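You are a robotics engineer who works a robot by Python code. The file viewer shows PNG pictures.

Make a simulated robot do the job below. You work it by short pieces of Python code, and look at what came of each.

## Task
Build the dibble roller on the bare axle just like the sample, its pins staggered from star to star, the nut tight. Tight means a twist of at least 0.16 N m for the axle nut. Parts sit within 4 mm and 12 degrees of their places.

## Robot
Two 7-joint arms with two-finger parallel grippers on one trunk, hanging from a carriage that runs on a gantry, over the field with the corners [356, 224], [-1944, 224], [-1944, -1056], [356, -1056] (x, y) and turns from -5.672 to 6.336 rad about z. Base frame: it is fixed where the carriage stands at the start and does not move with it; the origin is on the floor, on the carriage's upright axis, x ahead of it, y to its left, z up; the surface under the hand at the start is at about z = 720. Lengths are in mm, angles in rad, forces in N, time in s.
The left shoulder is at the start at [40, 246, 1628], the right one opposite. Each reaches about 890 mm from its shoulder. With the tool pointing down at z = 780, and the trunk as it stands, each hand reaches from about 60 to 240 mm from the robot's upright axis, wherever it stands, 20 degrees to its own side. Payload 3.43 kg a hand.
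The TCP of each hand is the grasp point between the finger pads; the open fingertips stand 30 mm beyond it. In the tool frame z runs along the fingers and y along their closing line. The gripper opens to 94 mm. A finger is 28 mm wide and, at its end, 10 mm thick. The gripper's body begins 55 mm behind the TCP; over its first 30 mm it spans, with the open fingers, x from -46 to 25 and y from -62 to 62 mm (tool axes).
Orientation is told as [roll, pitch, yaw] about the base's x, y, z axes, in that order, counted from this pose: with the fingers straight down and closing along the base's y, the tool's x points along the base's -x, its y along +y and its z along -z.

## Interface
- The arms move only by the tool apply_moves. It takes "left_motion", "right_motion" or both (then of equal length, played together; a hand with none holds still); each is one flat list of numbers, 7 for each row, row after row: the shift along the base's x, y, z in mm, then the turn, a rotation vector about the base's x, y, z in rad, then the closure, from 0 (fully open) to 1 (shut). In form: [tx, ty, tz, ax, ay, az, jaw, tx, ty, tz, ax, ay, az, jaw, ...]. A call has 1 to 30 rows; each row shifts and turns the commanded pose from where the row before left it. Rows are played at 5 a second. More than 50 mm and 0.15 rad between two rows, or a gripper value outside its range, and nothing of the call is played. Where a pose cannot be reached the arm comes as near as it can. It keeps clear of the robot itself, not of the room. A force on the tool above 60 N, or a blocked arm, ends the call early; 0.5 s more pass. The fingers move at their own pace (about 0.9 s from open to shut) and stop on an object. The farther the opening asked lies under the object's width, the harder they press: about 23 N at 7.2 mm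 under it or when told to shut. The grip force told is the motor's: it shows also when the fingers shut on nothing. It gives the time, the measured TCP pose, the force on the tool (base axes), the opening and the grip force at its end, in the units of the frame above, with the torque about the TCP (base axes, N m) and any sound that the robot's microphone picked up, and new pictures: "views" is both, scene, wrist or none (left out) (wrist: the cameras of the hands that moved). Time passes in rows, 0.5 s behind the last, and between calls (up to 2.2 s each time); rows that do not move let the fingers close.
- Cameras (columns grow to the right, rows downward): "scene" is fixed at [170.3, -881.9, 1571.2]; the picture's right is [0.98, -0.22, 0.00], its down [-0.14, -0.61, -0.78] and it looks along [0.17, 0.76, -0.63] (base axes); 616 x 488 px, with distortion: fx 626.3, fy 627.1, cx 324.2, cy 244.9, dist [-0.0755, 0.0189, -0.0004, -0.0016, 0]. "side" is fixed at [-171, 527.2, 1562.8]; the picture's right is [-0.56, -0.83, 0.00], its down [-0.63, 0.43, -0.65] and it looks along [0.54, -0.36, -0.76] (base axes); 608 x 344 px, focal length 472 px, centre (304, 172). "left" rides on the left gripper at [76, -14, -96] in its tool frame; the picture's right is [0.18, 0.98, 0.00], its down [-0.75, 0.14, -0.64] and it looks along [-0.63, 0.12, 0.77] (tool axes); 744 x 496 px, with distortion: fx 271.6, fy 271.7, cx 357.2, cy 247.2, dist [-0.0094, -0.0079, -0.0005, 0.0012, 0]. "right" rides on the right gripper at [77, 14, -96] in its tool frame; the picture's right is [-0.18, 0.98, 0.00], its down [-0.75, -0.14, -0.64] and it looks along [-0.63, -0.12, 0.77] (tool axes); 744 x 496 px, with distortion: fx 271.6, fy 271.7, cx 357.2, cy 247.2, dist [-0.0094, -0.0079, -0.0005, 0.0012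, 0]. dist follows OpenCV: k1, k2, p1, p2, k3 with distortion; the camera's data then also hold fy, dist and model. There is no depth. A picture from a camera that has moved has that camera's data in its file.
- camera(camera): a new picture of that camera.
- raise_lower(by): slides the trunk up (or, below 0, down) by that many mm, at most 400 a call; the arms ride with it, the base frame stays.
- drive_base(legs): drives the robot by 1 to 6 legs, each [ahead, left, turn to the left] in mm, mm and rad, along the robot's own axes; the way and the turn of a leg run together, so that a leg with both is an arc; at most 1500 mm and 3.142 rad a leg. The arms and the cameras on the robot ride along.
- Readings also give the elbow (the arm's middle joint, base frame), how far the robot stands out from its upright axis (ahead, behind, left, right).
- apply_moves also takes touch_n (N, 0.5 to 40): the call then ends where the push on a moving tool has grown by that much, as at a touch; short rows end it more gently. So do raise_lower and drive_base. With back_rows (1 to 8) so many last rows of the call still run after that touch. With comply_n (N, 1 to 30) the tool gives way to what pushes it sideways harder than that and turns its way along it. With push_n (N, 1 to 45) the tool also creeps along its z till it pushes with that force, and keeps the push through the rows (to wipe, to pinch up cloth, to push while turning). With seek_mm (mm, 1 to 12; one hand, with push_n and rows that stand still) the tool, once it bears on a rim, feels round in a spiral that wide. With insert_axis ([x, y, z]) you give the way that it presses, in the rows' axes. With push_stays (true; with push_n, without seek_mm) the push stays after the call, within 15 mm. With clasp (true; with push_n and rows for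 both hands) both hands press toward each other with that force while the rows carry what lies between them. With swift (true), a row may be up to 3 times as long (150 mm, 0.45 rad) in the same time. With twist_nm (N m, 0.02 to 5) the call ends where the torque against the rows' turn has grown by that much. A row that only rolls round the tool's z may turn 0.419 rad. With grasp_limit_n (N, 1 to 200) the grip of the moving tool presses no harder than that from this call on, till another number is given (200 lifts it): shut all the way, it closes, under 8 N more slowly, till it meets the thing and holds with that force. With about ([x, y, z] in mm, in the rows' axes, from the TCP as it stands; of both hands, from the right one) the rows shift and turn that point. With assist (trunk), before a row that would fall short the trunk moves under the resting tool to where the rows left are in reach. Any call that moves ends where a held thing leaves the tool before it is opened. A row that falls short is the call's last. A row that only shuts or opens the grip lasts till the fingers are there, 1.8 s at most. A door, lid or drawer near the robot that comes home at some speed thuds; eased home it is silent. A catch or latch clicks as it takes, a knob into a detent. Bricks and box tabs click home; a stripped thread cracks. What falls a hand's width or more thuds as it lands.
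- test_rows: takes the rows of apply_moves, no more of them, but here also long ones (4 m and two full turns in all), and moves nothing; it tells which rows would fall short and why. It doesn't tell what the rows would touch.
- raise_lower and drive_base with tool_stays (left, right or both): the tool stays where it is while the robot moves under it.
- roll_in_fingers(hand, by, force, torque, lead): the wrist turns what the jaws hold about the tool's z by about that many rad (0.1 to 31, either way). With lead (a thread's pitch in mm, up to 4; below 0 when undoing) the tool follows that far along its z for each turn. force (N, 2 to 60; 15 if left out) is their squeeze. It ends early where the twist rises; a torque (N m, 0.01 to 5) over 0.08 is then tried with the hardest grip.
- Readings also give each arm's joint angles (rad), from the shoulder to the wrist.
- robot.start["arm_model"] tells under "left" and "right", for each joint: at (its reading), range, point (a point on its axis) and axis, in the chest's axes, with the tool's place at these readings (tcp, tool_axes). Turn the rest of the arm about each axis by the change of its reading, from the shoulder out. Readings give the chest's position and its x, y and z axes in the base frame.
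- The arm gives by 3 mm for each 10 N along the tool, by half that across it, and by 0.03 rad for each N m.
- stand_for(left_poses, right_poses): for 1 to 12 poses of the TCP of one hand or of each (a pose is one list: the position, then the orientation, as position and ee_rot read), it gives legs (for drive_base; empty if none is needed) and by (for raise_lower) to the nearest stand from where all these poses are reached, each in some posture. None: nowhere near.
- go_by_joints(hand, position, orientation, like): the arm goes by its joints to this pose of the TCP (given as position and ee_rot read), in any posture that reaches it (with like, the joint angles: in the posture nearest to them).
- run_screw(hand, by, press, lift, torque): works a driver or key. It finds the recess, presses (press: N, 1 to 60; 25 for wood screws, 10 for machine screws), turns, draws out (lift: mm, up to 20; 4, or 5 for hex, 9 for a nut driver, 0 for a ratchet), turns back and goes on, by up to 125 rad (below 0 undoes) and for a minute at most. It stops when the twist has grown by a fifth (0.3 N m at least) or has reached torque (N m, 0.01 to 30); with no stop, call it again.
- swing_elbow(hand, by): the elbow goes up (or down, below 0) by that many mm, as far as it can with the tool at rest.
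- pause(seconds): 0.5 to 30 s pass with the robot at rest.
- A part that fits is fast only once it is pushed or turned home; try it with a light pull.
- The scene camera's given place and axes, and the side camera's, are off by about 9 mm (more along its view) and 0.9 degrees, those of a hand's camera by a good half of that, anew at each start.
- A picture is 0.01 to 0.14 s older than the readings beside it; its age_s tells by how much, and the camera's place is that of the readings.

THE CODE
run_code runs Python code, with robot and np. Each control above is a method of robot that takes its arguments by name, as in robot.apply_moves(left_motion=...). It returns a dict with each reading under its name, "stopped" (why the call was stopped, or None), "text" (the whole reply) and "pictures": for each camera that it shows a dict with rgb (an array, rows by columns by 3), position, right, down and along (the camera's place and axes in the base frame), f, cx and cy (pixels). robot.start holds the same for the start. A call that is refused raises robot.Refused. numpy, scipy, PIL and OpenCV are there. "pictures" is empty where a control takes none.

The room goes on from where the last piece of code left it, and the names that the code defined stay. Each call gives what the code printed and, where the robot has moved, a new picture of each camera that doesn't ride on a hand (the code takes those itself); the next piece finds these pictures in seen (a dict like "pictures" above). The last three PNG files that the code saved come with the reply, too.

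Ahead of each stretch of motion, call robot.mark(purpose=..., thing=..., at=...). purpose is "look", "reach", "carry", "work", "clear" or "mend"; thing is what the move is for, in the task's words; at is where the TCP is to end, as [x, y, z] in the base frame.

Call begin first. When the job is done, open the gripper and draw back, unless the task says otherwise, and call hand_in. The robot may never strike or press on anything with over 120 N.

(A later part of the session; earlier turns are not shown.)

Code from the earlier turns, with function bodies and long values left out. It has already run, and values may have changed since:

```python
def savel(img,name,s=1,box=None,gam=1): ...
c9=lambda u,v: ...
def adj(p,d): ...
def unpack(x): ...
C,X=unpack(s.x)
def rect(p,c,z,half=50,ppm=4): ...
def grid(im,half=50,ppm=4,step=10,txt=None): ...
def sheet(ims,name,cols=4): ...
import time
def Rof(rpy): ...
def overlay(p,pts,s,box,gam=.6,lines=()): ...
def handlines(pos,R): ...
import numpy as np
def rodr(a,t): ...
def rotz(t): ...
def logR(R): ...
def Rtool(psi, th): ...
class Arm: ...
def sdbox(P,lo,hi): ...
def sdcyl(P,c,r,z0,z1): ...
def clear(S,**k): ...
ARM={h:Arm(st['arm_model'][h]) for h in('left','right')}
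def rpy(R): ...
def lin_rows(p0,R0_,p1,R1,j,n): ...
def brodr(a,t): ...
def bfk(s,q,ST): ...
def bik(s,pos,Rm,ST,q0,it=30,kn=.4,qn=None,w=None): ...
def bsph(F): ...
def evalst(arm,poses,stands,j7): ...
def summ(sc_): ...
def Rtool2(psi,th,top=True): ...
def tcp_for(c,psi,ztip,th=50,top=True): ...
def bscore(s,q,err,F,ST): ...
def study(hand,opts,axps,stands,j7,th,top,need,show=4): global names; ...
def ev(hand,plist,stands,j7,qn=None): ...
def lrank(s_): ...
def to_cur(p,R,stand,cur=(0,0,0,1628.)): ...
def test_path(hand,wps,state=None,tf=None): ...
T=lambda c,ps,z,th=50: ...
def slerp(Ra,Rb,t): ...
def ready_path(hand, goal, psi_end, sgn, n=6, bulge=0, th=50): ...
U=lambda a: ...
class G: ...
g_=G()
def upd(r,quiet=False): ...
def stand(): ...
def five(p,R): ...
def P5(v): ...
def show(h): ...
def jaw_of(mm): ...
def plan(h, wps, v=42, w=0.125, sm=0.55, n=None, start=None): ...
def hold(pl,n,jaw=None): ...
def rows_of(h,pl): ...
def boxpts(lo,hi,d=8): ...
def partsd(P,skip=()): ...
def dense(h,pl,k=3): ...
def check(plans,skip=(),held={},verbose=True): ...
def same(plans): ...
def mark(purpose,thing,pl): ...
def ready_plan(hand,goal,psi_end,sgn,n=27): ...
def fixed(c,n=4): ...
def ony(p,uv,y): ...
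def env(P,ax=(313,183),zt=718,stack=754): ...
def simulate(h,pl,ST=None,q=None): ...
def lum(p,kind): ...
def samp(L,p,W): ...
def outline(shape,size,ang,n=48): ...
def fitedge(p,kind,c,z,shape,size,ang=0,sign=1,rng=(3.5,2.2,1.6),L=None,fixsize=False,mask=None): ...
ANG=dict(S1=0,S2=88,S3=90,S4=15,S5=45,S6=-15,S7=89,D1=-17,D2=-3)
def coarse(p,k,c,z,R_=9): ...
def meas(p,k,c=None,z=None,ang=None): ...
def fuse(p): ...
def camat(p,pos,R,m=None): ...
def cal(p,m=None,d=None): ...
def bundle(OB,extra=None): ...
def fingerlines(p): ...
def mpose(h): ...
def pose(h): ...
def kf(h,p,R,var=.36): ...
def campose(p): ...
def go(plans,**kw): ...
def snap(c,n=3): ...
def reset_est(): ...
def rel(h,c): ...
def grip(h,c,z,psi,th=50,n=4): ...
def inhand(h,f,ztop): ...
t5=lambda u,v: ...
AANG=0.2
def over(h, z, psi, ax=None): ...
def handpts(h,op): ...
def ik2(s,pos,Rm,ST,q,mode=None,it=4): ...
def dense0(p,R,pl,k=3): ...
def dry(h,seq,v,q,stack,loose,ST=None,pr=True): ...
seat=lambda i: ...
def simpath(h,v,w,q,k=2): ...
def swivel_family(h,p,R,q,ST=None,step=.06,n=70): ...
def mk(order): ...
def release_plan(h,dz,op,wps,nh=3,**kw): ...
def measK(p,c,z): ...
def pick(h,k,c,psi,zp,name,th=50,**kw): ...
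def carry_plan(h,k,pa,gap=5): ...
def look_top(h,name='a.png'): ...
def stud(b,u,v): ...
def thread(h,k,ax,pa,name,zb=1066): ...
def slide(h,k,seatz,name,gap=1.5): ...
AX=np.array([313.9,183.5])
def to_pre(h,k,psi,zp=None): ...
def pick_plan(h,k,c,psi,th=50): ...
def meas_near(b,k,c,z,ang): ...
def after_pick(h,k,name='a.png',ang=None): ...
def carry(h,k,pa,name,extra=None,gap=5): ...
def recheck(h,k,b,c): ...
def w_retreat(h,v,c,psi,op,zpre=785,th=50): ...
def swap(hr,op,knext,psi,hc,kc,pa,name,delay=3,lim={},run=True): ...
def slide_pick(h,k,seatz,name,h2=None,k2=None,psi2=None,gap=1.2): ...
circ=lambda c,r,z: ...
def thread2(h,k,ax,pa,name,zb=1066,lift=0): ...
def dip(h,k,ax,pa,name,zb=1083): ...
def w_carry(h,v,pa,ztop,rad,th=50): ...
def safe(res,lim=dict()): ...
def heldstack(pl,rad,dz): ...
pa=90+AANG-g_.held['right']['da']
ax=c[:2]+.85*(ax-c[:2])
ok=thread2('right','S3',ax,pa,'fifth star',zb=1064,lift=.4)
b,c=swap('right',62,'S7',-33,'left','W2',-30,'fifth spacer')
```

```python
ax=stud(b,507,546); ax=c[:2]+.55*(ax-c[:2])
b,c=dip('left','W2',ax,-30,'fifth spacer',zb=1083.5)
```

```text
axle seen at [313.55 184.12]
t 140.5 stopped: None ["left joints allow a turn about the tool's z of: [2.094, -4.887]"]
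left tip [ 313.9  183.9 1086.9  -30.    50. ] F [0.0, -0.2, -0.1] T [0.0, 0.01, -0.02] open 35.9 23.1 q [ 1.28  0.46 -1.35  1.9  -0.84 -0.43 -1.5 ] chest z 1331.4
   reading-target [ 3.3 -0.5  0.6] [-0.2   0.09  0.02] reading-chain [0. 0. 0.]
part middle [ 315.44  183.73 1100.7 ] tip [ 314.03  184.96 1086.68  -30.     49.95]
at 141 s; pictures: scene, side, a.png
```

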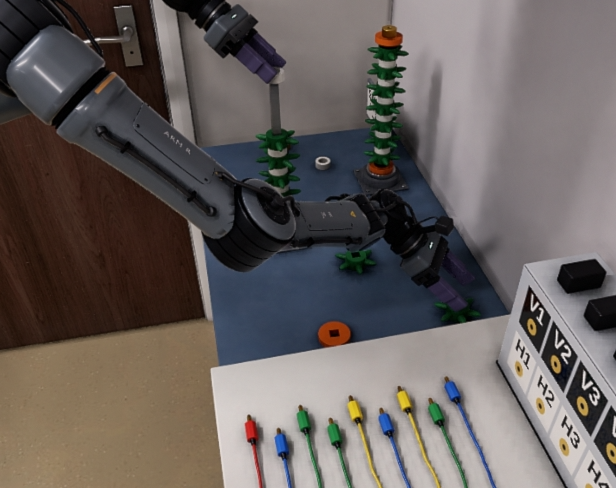

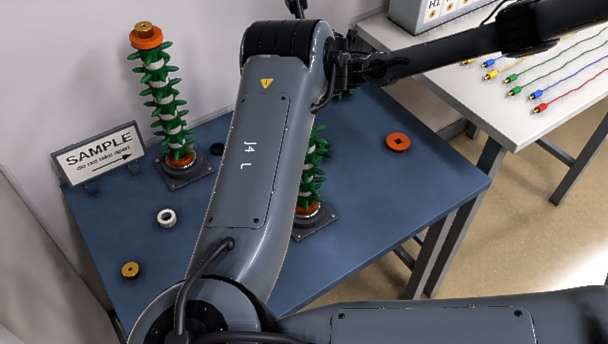

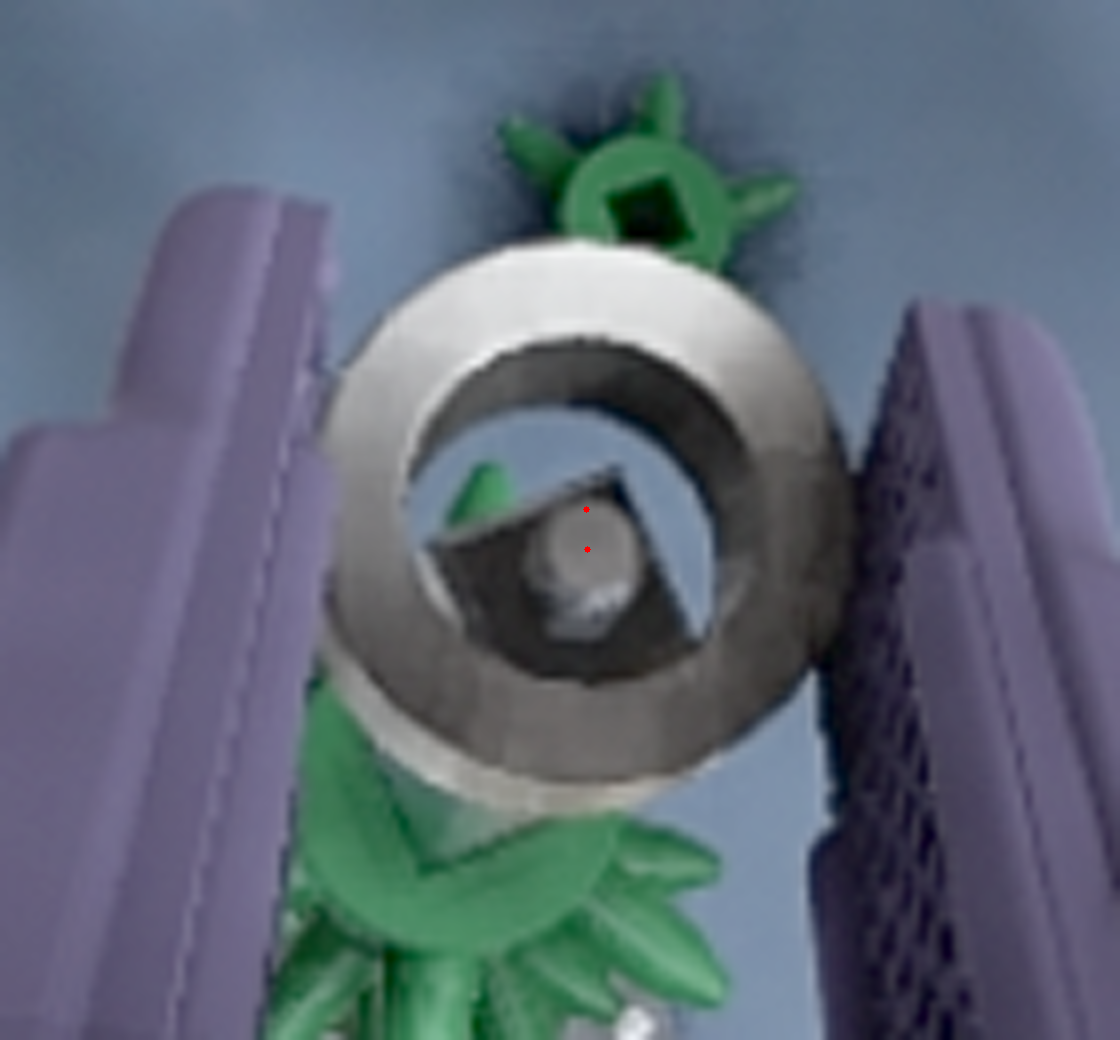

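```python
ax=stud(b,592,543); ax=c[:2]+1.0*(ax-c[:2])
ok=thread2('left','W2',ax,-30,'fifth spacer')
if ok: slide_pick('left','W2',975,'fifth spacer','right','S7',-33)
else: b,c=look_top('left')
```

```text
axle seen at [314.15 183.04]
t 141.9 stopped: None ["left joints allow a turn about the tool's z of: [2.094, -4.887]"]
left tip [ 312.5  184.5 1068.8  -30.    50.1] F [-1.1, -0.3, 0.0] T [-0.01, 0.01, 0.0] open 35.3 23.0 q [ 1.24  0.46 -1.37  1.9  -0.8  -0.45 -1.55] chest z 1331.3
   reading-target [-0.9  0.3  0. ] [ 0.22 -0.35  0.04] reading-chain [-0.7  1.3 -0.2]
S7 seen [ 0.4 -0.6] 87.0 17.3 43
left 6 rows; near: {'body-axle': (30, 5), 'fing-axle': (6, 0), 'fing-stack': (4, 5)} q_end [ 1.1   0.47 -1.47  1.8  -0.57 -0.46 -1.77]
right 6 rows; near: {'fing-table': (14, 5)} q_end [ 0.54  0.53 -0.93  0.84  0.21 -1.03 -1.5 ]
arm-arm 180 | every row is in reach
t 143.7 stopped: None ["left joints allow a turn about the tool's z of: [1.92, -4.887]", "right joints allow a turn about the tool's z of: [6.283, -3.316]"]
left tip [312.8 185.1 979.3 -30.1  50.1] F [-3.2, -0.8, 0.7] T [-0.06, 0.01, -0.02] open 35.3 22.9 q [ 1.1   0.46 -1.47  1.79 -0.57 -0.46 -1.78] chest z 1331.4
   reading-target [0.7 1.9 0.9] [ 0.12 -0.08 -0.24] reading-chain [0.6 3.1 0.7]
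right tip [ 593.5 -122.9  733.7  -32.9   50. ] F [0.3, -0.8, 1.0] T [-0.01, 0.01, 0.02] open 40.7 23.4 q [ 0.54  0.54 -0.93  0.85  0.2  -1.04 -1.5 ] chest z 1331.4
   reading-target [-1.6  0.3 -0.3] [0.08 0.06 0.28] reading-chain [-2.1  0.8  0.2]
part bottom at 976.5
S7 rel [ 1.   -0.42] ang 86.95 size 17.36 46
in hand {'c': array([-4.29,  0.42, 23.16]), 'up': array([ 0.77, -0.  , -0.64]), 'da': np.float64(119.84312970403667), 'top': np.float64(11.835505457810882)}
at 144 s; pictures: scene, side, b.png, a.png
```

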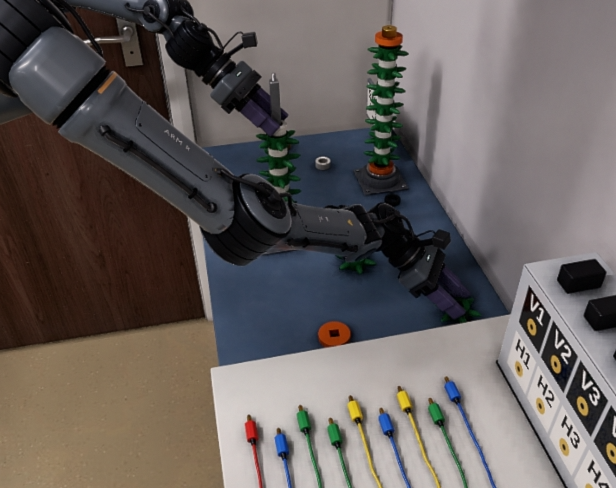

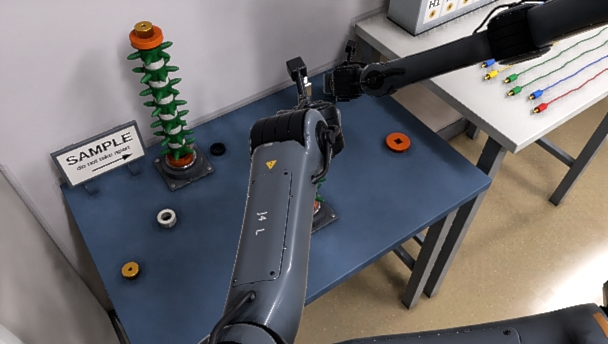

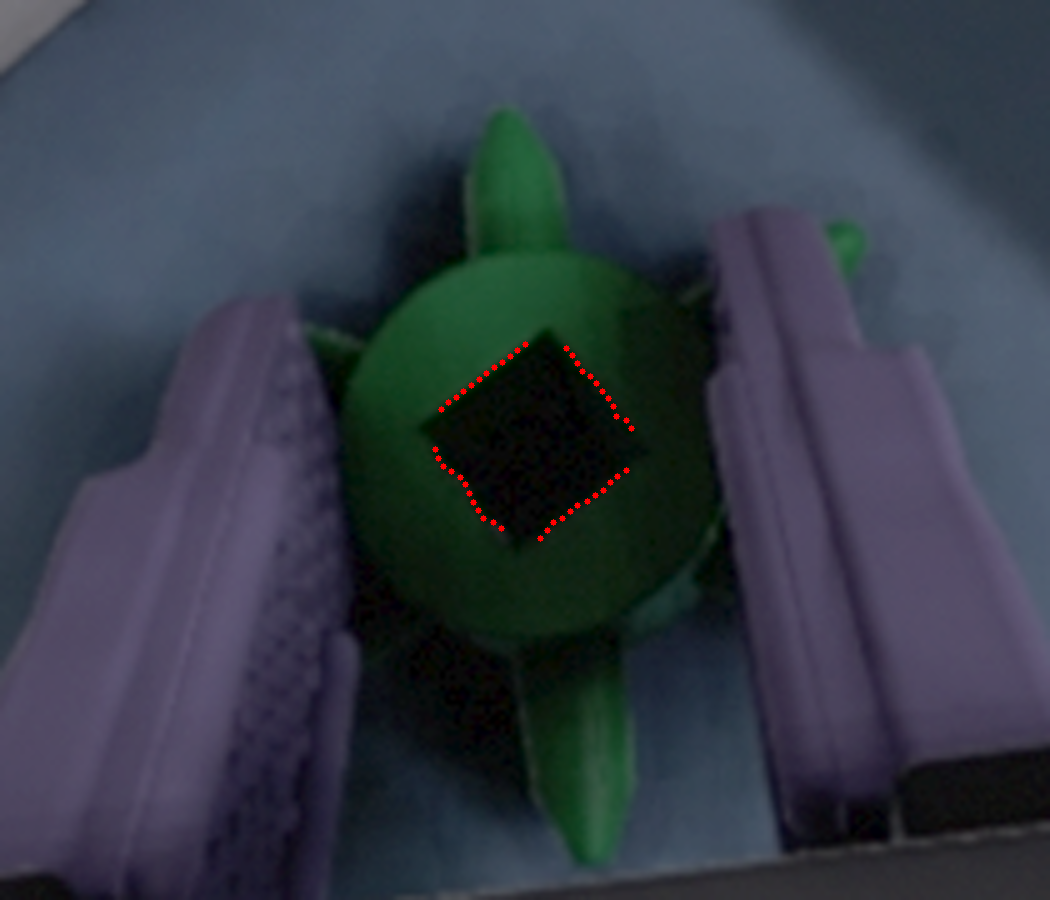

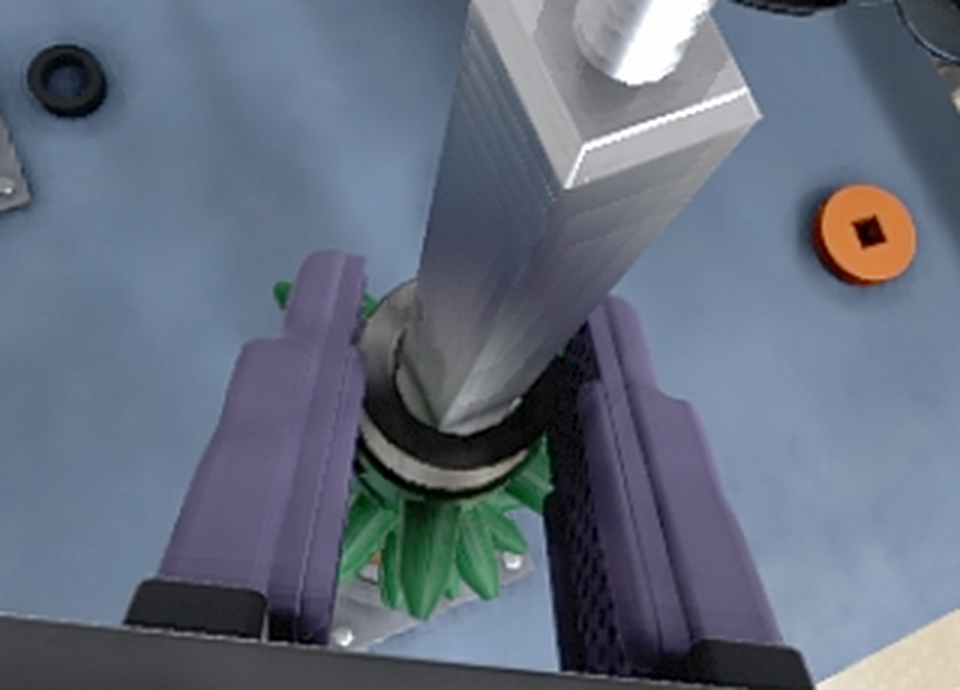

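```python
def Rdown(psi): return Rtool(psi,0)
def ev2(hand,poses,stands,seeds):
    n=len(poses); ST=np.repeat(np.array(stands),n,0); pos=np.tile([p for p,R in poses],(len(stands),1)); Rm=np.tile([R for p,R in poses],(len(stands),1,1)); best=None
    for sd_ in seeds:
        sd_=np.array(sd_,float)
        q,err,F=bik(ARM[hand],pos,Rm,ST,np.tile(sd_,(len(ST),1)),it=22,qn=sd_,w=np.array([.2,.3,.3,0,.2,.05,0.]))
        s_=bscore(ARM[hand],q,err,F,ST)[0]
        if best is None: best,bq=s_,q
        else: m=s_>best; best=np.where(m,s_,best); bq[m]=q[m]
    return best.reshape(len(stands),n),bq.reshape(len(stands),n,7)
PR=[('S2',P5([*X['S2'][:2],734,88,50])),('K2a',P5([*X['K2'][:2],721,45,50])),('K2b',P5([*X['K2'][:2],721,65,50])),('D2',P5([*X['D2'][:2],722,-5,50])),('A90',P5([*AX,1125,90,50])),('A90l',P5([*AX,1040,90,50])),('A120',P5([*AX,1115,120,50]))]
PL=[('W6',P5([*X['W6'][:2],722,10,50])),('A-30',P5([*AX,1115,-30,50])),('A-60',P5([*AX,1115,-60,50])),('A-90',P5([*AX,1115,-90,50])),('N',(np.r_[X['N'][:2],752],Rdown(-90))),('N2',(np.r_[X['N'][:2],752],Rdown(-45)))]
stands=[(bx,by,np.radians(h),zs) for bx in(-170,-130,-90,-50,-10) for by in(20,60,100,140,180) for h in(0,10,20,30) for zs in(1250,1290,1332)]
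t0=time.time()
sr,qr=ev2('right',[p for n,p in PR],stands,[[.6,.8,-1,1.6,-.4,-.3,-2],[1.3,.9,-1.5,2,-.5,-.3,-1.5]])
sl,ql=ev2('left',[p for n,p in PL],stands,[[.7,.5,-1.4,1.3,0,-.4,-2],[1.3,.5,-1.3,1.9,-.7,-.4,-1.3]]); print(time.time()-t0)
cp=lambda a:np.minimum(a,35)
rank=cp(sr[:,0])+cp(sr[:,1:3].max(1))+cp(sr[:,3])+cp(sr[:,4])+cp(sr[:,5])+cp(sl[:,0])+cp(sl[:,1:4].max(1))+cp(sl[:,4:].max(1))
for i in np.argsort(rank)[::-1][:10]:
    print(np.round(stands[i],2),round(rank[i]),' '.join('%s:%d'%(p[0],v) for p,v in zip(PR,sr[i])),'|',' '.join('%s:%d'%(p[0],v) for p,v in zip(PL,sl[i])))
```

```text
1.9784996509552002
[ -50.     20.      0.35 1290.  ] 270 S2:70 K2a:76 K2b:70 D2:38 A90:39 A90l:48 A120:89 | W6:28 A-30:-50 A-60:13 A-90:33 N:27 N2:32
[ -50.     20.      0.35 1332.  ] 267 S2:73 K2a:32 K2b:-50 D2:46 A90:42 A90l:56 A120:92 | W6:53 A-30:-50 A-60:13 A-90:34 N:25 N2:1
[ -10.     20.      0.35 1332.  ] 253 S2:67 K2a:76 K2b:67 D2:53 A90:22 A90l:39 A120:73 | W6:35 A-30:-50 A-60:4 A-90:20 N:28 N2:40
[ -50.     20.      0.35 1250.  ] 252 S2:68 K2a:76 K2b:76 D2:32 A90:40 A90l:42 A120:89 | W6:10 A-30:-50 A-60:13 A-90:34 N:29 N2:39
[ -90.     20.      0.35 1250.  ] 251 S2:72 K2a:76 K2b:56 D2:24 A90:62 A90l:63 A120:114 | W6:28 A-30:28 A-60:25 A-90:51 N:23 N2:4
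[ -90.     60.      0.35 1290.  ] 250 S2:77 K2a:76 K2b:38 D2:37 A90:44 A90l:52 A120:98 | W6:19 A-30:22 A-60:0 A-90:24 N:30 N2:2
[ -50.     60.      0.35 1332.  ] 231 S2:76 K2a:75 K2b:42 D2:42 A90:24 A90l:40 A120:76 | W6:24 A-30:7 A-60:-11 A-90:7 N:34 N2:16
[ -90.     60.      0.35 1250.  ] 228 S2:75 K2a:76 K2b:76 D2:27 A90:45 A90l:47 A120:98 | W6:0 A-30:25 A-60:0 A-90:25 N:35 N2:34
[ -10.     20.      0.35 1290.  ] 222 S2:59 K2a:76 K2b:76 D2:46 A90:19 A90l:29 A120:70 | W6:12 A-30:-50 A-60:4 A-90:19 N:30 N2:36
[ -50.     20.      0.52 1250.  ] 218 S2:62 K2a:76 K2b:76 D2:35 A90:10 A90l:12 A120:62 | W6:43 A-30:29 A-60:33 A-90:60 N:19 N2:3
at 144 s; pictures: none, as the robot has not moved
```

```python
import inspect
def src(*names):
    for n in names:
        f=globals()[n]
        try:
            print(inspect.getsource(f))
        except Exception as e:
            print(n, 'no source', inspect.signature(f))
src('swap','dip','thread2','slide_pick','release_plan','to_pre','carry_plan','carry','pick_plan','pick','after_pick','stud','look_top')
print(g_.held, g_.stack, g_.loose, g_.pre if hasattr(g_,'pre') else None)
print(X, ANG)
```

```text
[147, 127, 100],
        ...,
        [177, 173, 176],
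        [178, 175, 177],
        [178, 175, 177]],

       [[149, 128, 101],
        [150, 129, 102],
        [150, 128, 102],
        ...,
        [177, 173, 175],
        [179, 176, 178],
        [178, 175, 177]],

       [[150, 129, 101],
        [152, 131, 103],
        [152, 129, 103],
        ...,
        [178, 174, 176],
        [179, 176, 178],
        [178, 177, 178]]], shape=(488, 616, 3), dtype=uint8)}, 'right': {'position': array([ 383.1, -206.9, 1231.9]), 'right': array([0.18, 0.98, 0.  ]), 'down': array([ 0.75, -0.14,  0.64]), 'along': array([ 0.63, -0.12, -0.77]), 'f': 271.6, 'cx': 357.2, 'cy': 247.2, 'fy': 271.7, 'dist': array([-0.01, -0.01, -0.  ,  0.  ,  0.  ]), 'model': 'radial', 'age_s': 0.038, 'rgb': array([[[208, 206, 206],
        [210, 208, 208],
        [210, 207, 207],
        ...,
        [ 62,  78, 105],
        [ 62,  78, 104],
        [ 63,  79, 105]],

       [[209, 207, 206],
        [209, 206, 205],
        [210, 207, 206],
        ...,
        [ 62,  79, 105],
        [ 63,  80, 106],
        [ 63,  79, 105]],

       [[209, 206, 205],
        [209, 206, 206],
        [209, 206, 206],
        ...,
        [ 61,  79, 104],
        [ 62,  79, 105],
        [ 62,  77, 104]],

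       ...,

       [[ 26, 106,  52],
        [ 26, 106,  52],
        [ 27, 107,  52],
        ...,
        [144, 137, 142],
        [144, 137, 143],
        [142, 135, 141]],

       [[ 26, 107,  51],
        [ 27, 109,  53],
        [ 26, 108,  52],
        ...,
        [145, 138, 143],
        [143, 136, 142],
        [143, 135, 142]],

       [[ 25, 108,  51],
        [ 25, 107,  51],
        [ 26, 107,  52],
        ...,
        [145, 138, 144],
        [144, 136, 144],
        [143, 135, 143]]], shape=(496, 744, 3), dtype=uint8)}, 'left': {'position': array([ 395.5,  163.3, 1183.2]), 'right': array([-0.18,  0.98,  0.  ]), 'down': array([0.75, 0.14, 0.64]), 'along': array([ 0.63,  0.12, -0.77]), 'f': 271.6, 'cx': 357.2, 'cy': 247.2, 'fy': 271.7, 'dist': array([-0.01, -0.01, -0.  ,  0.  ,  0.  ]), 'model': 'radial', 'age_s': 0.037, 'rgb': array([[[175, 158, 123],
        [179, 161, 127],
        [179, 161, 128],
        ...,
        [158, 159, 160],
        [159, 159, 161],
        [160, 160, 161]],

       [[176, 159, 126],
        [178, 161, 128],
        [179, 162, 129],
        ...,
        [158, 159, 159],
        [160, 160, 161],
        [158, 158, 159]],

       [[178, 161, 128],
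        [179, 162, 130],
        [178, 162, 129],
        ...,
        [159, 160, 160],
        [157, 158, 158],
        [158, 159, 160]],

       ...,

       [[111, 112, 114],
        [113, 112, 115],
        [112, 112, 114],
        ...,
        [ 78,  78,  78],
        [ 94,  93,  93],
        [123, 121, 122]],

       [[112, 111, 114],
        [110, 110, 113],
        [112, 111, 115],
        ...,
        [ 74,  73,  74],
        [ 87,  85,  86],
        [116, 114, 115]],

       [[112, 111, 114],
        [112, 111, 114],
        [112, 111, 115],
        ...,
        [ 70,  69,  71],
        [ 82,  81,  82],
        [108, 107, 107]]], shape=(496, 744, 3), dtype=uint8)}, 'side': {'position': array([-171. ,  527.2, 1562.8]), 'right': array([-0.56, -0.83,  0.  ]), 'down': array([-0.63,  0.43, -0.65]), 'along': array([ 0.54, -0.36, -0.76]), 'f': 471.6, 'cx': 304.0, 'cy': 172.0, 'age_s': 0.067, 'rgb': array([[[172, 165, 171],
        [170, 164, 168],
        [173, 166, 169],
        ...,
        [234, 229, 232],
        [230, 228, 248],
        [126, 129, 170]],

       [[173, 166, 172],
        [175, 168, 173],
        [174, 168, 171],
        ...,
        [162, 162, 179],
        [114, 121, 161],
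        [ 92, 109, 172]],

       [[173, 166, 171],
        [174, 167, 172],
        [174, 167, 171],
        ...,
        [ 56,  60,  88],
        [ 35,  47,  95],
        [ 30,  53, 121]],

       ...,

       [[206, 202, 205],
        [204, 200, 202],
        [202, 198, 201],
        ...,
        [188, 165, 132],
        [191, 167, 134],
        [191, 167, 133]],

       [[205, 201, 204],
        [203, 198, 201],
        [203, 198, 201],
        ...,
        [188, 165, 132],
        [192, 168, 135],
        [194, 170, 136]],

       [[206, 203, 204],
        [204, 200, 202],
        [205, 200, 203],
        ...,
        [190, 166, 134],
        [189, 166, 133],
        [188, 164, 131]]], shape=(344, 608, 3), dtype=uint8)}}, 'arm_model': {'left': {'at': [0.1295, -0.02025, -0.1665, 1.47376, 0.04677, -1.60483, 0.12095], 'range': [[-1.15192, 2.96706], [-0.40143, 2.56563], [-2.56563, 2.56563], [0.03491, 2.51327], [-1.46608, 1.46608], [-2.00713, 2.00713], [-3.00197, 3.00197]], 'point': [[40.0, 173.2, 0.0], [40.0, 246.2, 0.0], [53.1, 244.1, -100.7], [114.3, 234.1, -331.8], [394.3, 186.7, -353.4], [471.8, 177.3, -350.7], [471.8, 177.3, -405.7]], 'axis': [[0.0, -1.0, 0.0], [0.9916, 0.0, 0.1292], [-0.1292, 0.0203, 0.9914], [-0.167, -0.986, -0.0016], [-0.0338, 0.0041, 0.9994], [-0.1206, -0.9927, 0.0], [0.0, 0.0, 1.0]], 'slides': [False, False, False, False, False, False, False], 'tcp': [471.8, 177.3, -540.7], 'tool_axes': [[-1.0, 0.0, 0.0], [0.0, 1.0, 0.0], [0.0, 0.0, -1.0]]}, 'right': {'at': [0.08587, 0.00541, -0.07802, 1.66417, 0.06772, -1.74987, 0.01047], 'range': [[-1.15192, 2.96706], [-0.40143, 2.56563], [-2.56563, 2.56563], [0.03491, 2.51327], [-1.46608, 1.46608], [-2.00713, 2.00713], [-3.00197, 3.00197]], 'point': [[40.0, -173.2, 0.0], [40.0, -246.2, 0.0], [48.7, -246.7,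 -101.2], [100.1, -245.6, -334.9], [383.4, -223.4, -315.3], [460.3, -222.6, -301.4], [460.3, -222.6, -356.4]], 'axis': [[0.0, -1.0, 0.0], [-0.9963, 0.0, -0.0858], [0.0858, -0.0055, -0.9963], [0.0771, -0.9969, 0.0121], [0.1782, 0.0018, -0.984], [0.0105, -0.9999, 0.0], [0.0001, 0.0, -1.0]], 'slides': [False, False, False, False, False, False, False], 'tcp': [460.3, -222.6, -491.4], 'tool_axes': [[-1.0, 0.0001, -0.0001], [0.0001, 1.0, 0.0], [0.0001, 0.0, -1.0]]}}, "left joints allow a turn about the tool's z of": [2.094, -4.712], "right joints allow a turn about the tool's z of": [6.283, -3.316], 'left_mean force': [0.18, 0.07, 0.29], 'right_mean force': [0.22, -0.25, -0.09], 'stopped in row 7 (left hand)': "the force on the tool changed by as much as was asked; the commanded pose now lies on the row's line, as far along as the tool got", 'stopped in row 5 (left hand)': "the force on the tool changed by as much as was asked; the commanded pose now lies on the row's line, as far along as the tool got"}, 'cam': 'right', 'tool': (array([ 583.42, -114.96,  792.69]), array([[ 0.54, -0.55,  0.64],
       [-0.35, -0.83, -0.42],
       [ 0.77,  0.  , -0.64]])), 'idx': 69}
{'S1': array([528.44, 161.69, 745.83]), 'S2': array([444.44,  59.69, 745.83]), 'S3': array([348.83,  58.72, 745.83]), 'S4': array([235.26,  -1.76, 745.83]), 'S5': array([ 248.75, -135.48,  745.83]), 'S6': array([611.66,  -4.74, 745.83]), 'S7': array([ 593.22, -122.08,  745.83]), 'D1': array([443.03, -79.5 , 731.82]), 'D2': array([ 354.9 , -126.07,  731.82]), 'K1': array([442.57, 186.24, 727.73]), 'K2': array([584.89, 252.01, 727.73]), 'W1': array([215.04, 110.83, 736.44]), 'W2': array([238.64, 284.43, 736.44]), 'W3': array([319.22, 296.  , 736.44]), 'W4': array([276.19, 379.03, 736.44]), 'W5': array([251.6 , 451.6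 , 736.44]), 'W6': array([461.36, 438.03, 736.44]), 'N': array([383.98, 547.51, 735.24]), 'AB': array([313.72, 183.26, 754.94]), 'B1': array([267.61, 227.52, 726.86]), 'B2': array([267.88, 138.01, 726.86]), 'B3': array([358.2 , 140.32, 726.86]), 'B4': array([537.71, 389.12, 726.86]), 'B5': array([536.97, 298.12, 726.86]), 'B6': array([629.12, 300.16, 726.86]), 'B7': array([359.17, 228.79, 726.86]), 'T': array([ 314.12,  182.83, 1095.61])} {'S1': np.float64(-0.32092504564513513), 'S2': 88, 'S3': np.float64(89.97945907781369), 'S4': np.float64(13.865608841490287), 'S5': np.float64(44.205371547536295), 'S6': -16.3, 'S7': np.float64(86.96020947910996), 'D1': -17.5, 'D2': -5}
at 144 s; pictures: none, as the robot has not moved
```

```python
g_.stack=991.8
NS=(-50,20,0.35,1290.)
cur=stand(); print(cur)
pW,RW=to_cur(*P5([*X['W6'][:2],790,10,50]),NS,cur); vW=five(pW,RW); print(vW)
def wl(v):
    w=w_retreat('left',v,vW[:2],vW[3],54,zpre=vW[2]); print(np.array([list(a)[:5] for a in w])); return w
pa=180+AANG-g_.held['right']['da']; print('pa',pa)
pl={'left':release_plan('left',0,54,wl)}
pp,hd=carry_plan('right','S7',pa); pl['right']=[(*pose('right'),1.)]*2+pp; pl=same(pl)
ok,res,aa=check(pl,held={'left':(g_.s['left_opening'],0,-1000),'right':hd})
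print(ok,aa,len(pl['left']),heldstack(pl['right'],44,hd[2]))
```

```text
(-170.7, 20.5, 0.529, 1331.4)
[258.07 522.89 831.4   20.26  50.  ]
pa 60.35687029596332
[[ 258.51  215.56 1021.31  -30.06   50.07]
 [ 235.09  286.88  959.73  -14.97   50.  ]
 [ 258.07  522.89  831.4    20.26   50.  ]]
left 19 rows; near: {'arm-wally': (34, 14), 'body-axle': (30, 2), 'fing-axle': (5, 0), 'fing-stack': (-13, 0)} q_end [ 0.82  0.78 -1.47  1.52 -0.05 -0.6  -1.73]
right 19 rows; near: {'fing-axle': (19, 18), 'fing-table': (14, 1), 'held-axle': (5, 18)} q_end [ 0.84  0.73 -0.68  2.28 -1.39 -0.75 -1.1 ]
arm-arm 175 | every row is in reach
True 175.44179759250127 19 118.54678051027
at 144 s; pictures: scene, side
```

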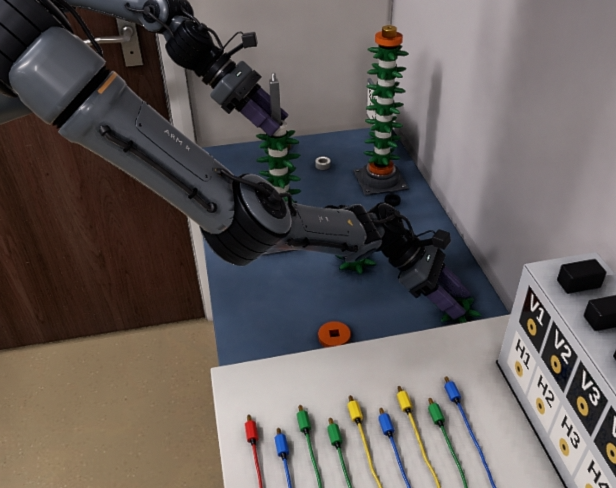

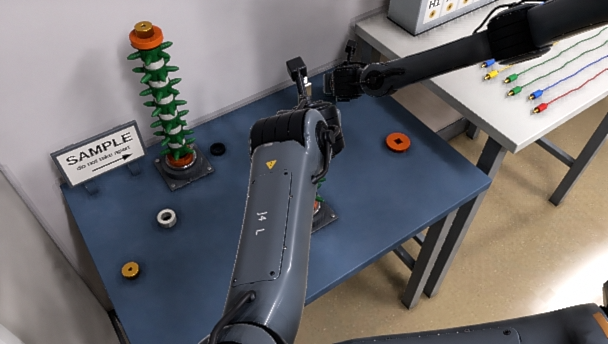

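```python
g_.stack=975
ok,res,aa=check(pl,held={'left':(g_.s['left_opening'],0,-1000),'right':hd})
g_.stack=991.8
if ok and safe(res,{'fing-axle':3}) and aa>25:
    mark('carry','green star',pl['right']); go(pl); b,c=look_top('right')
else: print('NOT PLAYED')
```

```text
left 19 rows; near: {'arm-wally': (34, 14), 'body-axle': (30, 2), 'fing-axle': (5, 0), 'fing-stack': (4, 0)} q_end [ 0.82  0.78 -1.47  1.52 -0.05 -0.6  -1.73]
right 19 rows; near: {'fing-axle': (19, 18), 'fing-table': (14, 1), 'held-axle': (5, 18)} q_end [ 0.84  0.73 -0.68  2.28 -1.39 -0.75 -1.1 ]
arm-arm 175 | every row is in reach
t 148.0 stopped: None ["left joints allow a turn about the tool's z of: [1.92, -4.887]", "right joints allow a turn about the tool's z of: [4.014, -1.92]"]
left tip [254.6 520.5 833.8  19.9  50. ] F [-0.7, 0.3, 0.8] T [-0.01, 0.01, 0.03] open 53.5 0.0 q [ 0.82  0.79 -1.47  1.53 -0.04 -0.6  -1.73] chest z 1333.1
   reading-target [-3.5 -2.3  2.4] [-0.06 -0.04 -0.31] reading-chain [0. 0. 0.]
right tip [ 313.1  183.  1121.3   60.6   49.9] F [0.4, 0.2, 0.2] T [0.03, -0.02, 0.03] open 40.7 22.7 q [ 1.    0.83 -0.87  2.29 -1.27 -0.69 -1.05] chest z 1333.1
   reading-target [0.3 0.1 6.6] [0.04 0.27 0.2 ] reading-chain [0. 0. 0.]
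part middle [ 313.84  183.3  1133.44] tip [ 312.92  182.65 1121.61   60.49   49.9 ]
at 148 s; pictures: scene, side, a.png
```

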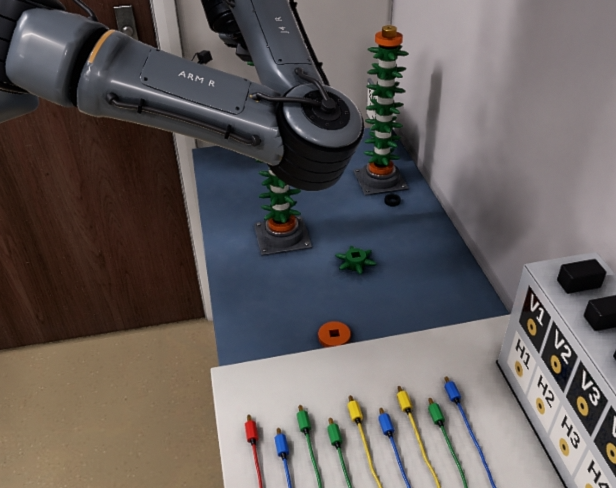

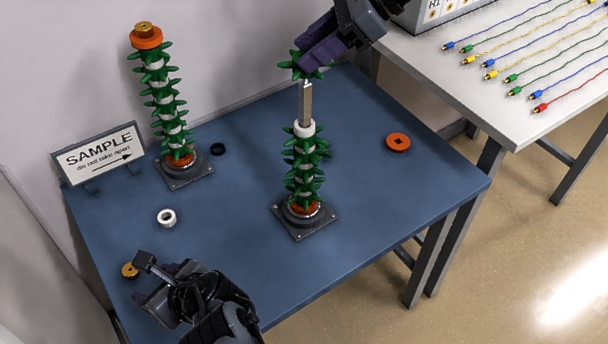

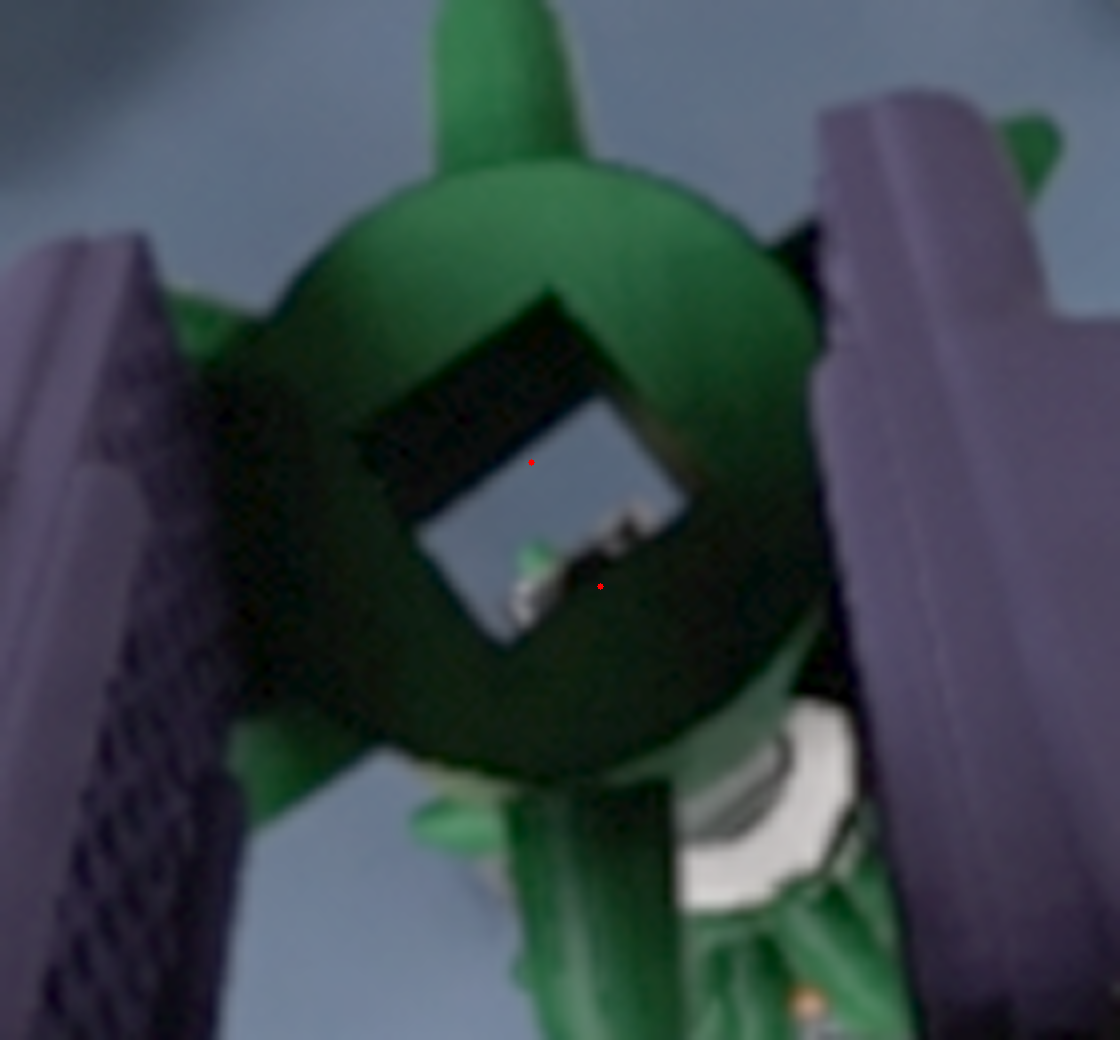

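```python
b,c=dip('right','S7',AX,pa,'green star')
```

```text
t 149.4 stopped: None ["right joints allow a turn about the tool's z of: [4.189, -1.92]"]
right tip [ 313.2  183.5 1094.4   60.4   49.9] F [0.6, -2.1, 1.0] T [-0.03, 0.01, -0.01] open 40.7 23.2 q [ 0.92  0.84 -0.9   2.28 -1.16 -0.75 -1.16] chest z 1333.1
   reading-target [ 0.1  0.8 -3. ] [-0.25 -0.24  0.07] reading-chain [0. 0. 0.]
part middle [ 313.79  184.35 1106.58] tip [ 312.98  183.65 1094.74   60.42   49.92]
at 149 s; pictures: scene, side, a.png
```

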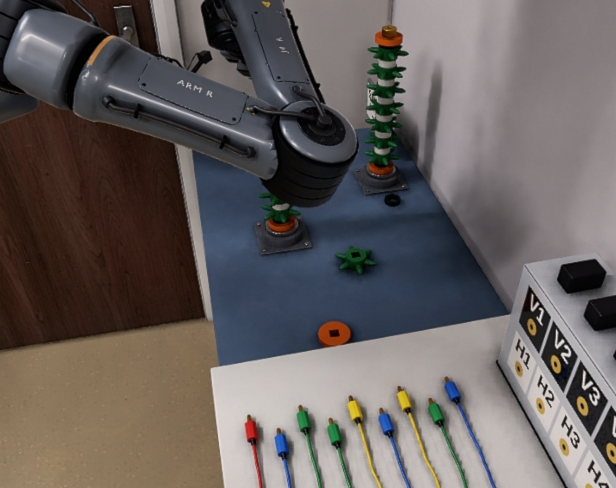

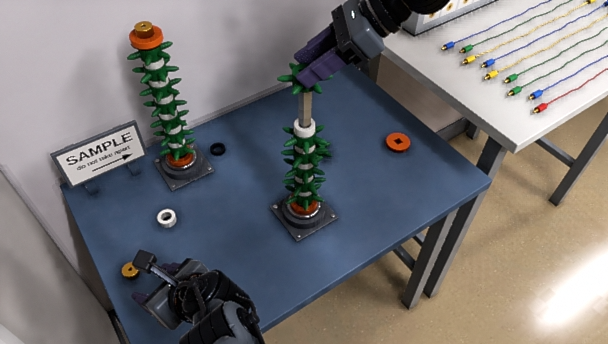

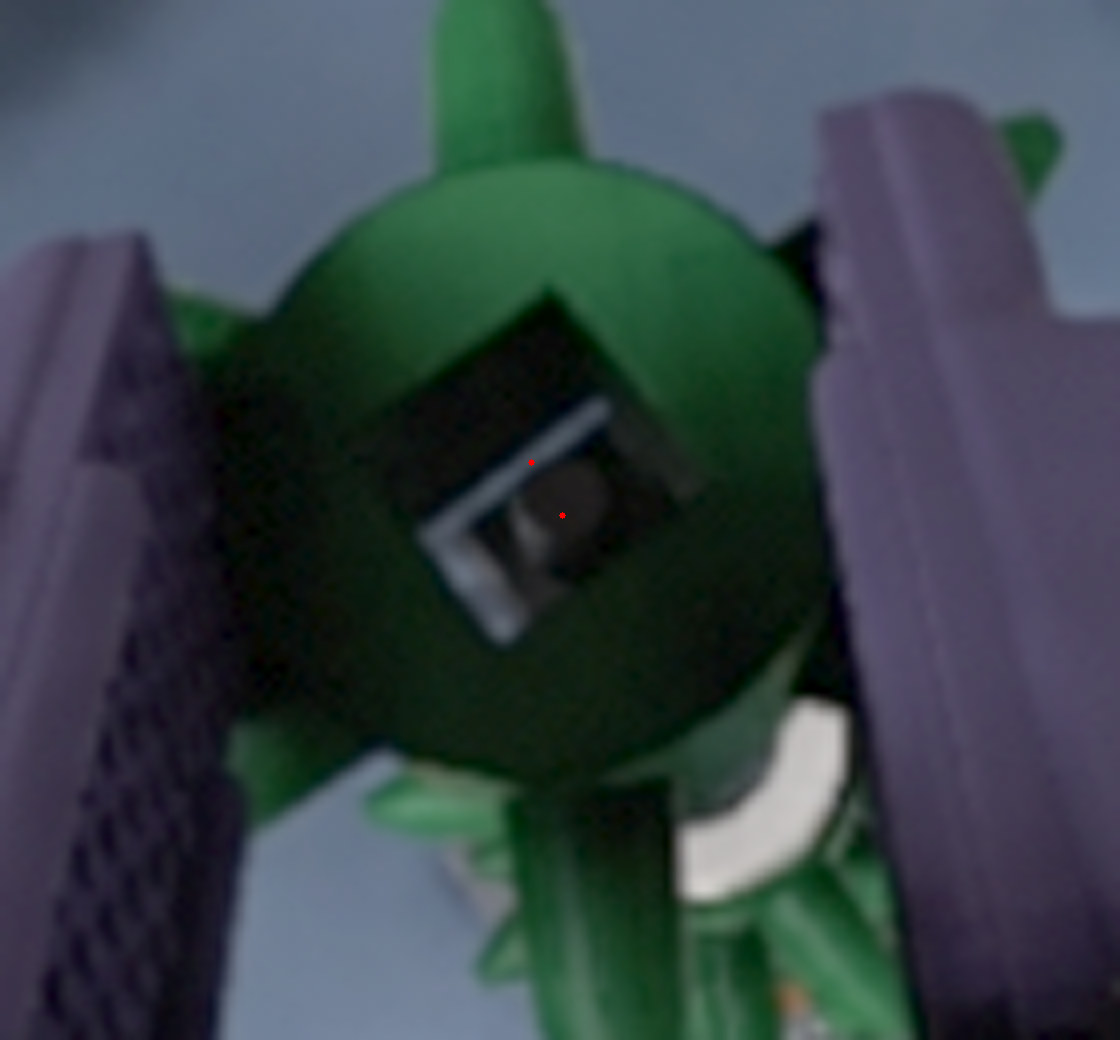

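```python
a=stud(b,564,498); print('part',c[:2],'diff',a-c[:2])
savel(b['rgb'],'b.png',16,(330,195,390,250),.5)
```

```text
axle seen at [314.71 184.38]
part [313.79 184.35] diff [0.92 0.03]
at 149 s; pictures: b.png
```

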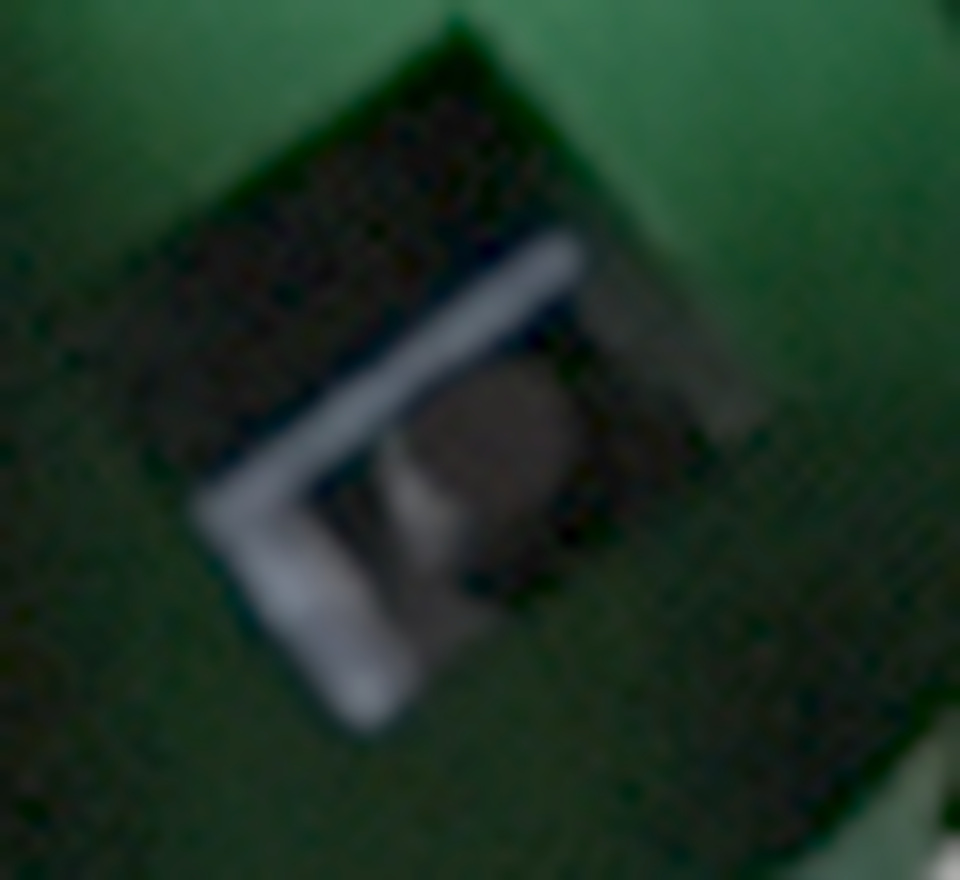

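```python
ax=AX+.9*(a-c[:2])
okk=thread2('right','S7',ax,pa,'green star',zb=1064); print(okk)
bb=snap('right'); savel(bb['rgb'],'a.png',6,(290,160,430,290),.6)
```

```text
t 150.9 stopped: None ["right joints allow a turn about the tool's z of: [4.363, -1.745]"]
right tip [ 313.   182.4 1074.9   60.3   50.1] F [1.2, -2.0, 0.3] T [-0.07, 0.03, 0.0] open 40.7 23.2 q [ 0.85  0.86 -0.9   2.26 -1.05 -0.76 -1.27] chest z 1333.1
   reading-target [-0.9 -0.6 -3.5] [ 0.23  0.13 -0.01] reading-chain [0. 0. 0.]
True
at 151 s; pictures: scene, side, a.png
```

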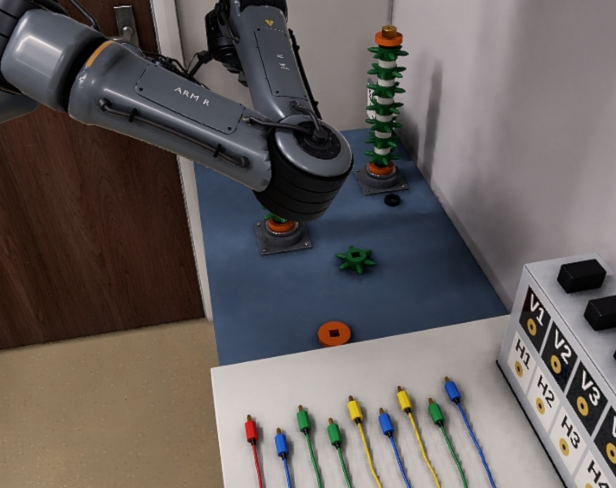

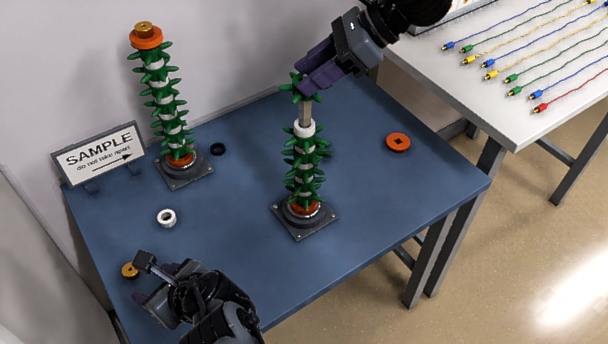

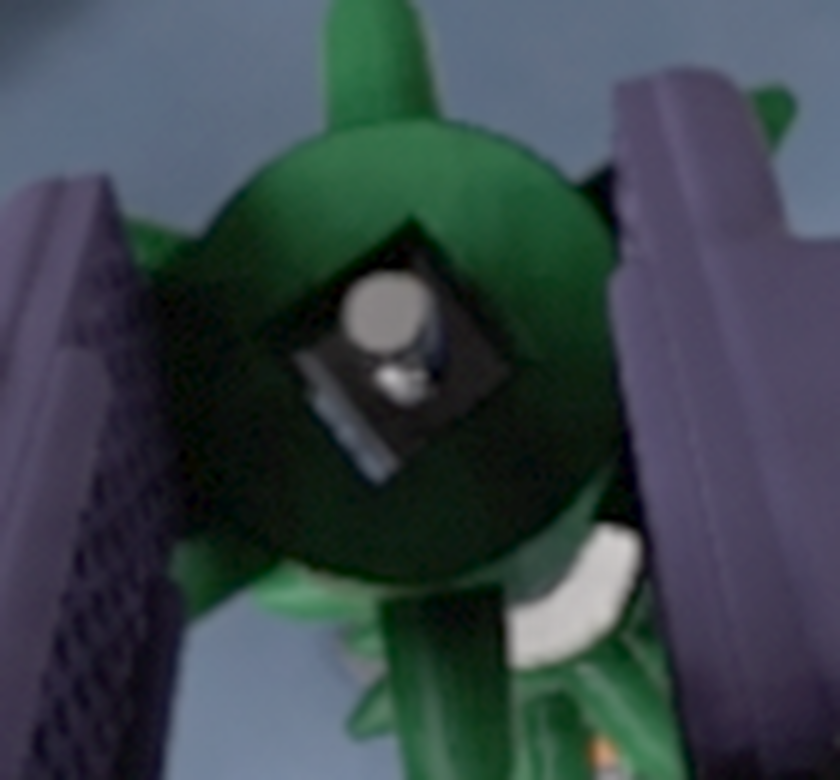

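```python
okk=slide_pick('right','S7',991.8,'green star'); print(okk)
```

```text
right 4 rows; near: {'body-axle': (30, 3), 'fing-axle': (8, 1), 'fing-stack': (16, 3)} q_end [ 0.67  0.89 -0.97  2.2  -0.68 -0.81 -1.62]
arm-arm 257 | every row is in reach
t 152.2 stopped: None ["right joints allow a turn about the tool's z of: [5.411, -1.571]"]
right tip [ 312.8  182.7 1006.7   60.5   50.2] F [1.1, -0.9, -0.3] T [0.02, -0.01, -0.01] open 40.7 22.8 q [ 0.66  0.89 -0.98  2.19 -0.67 -0.82 -1.64] chest z 1333.1
   reading-target [ 0.2  0.8 -1.8] [-0.07 -0.26  0.1 ] reading-chain [-0.1  0.8 -1.3]
part bottom at 992.3
True
at 152 s; pictures: scene, side, a.png
```

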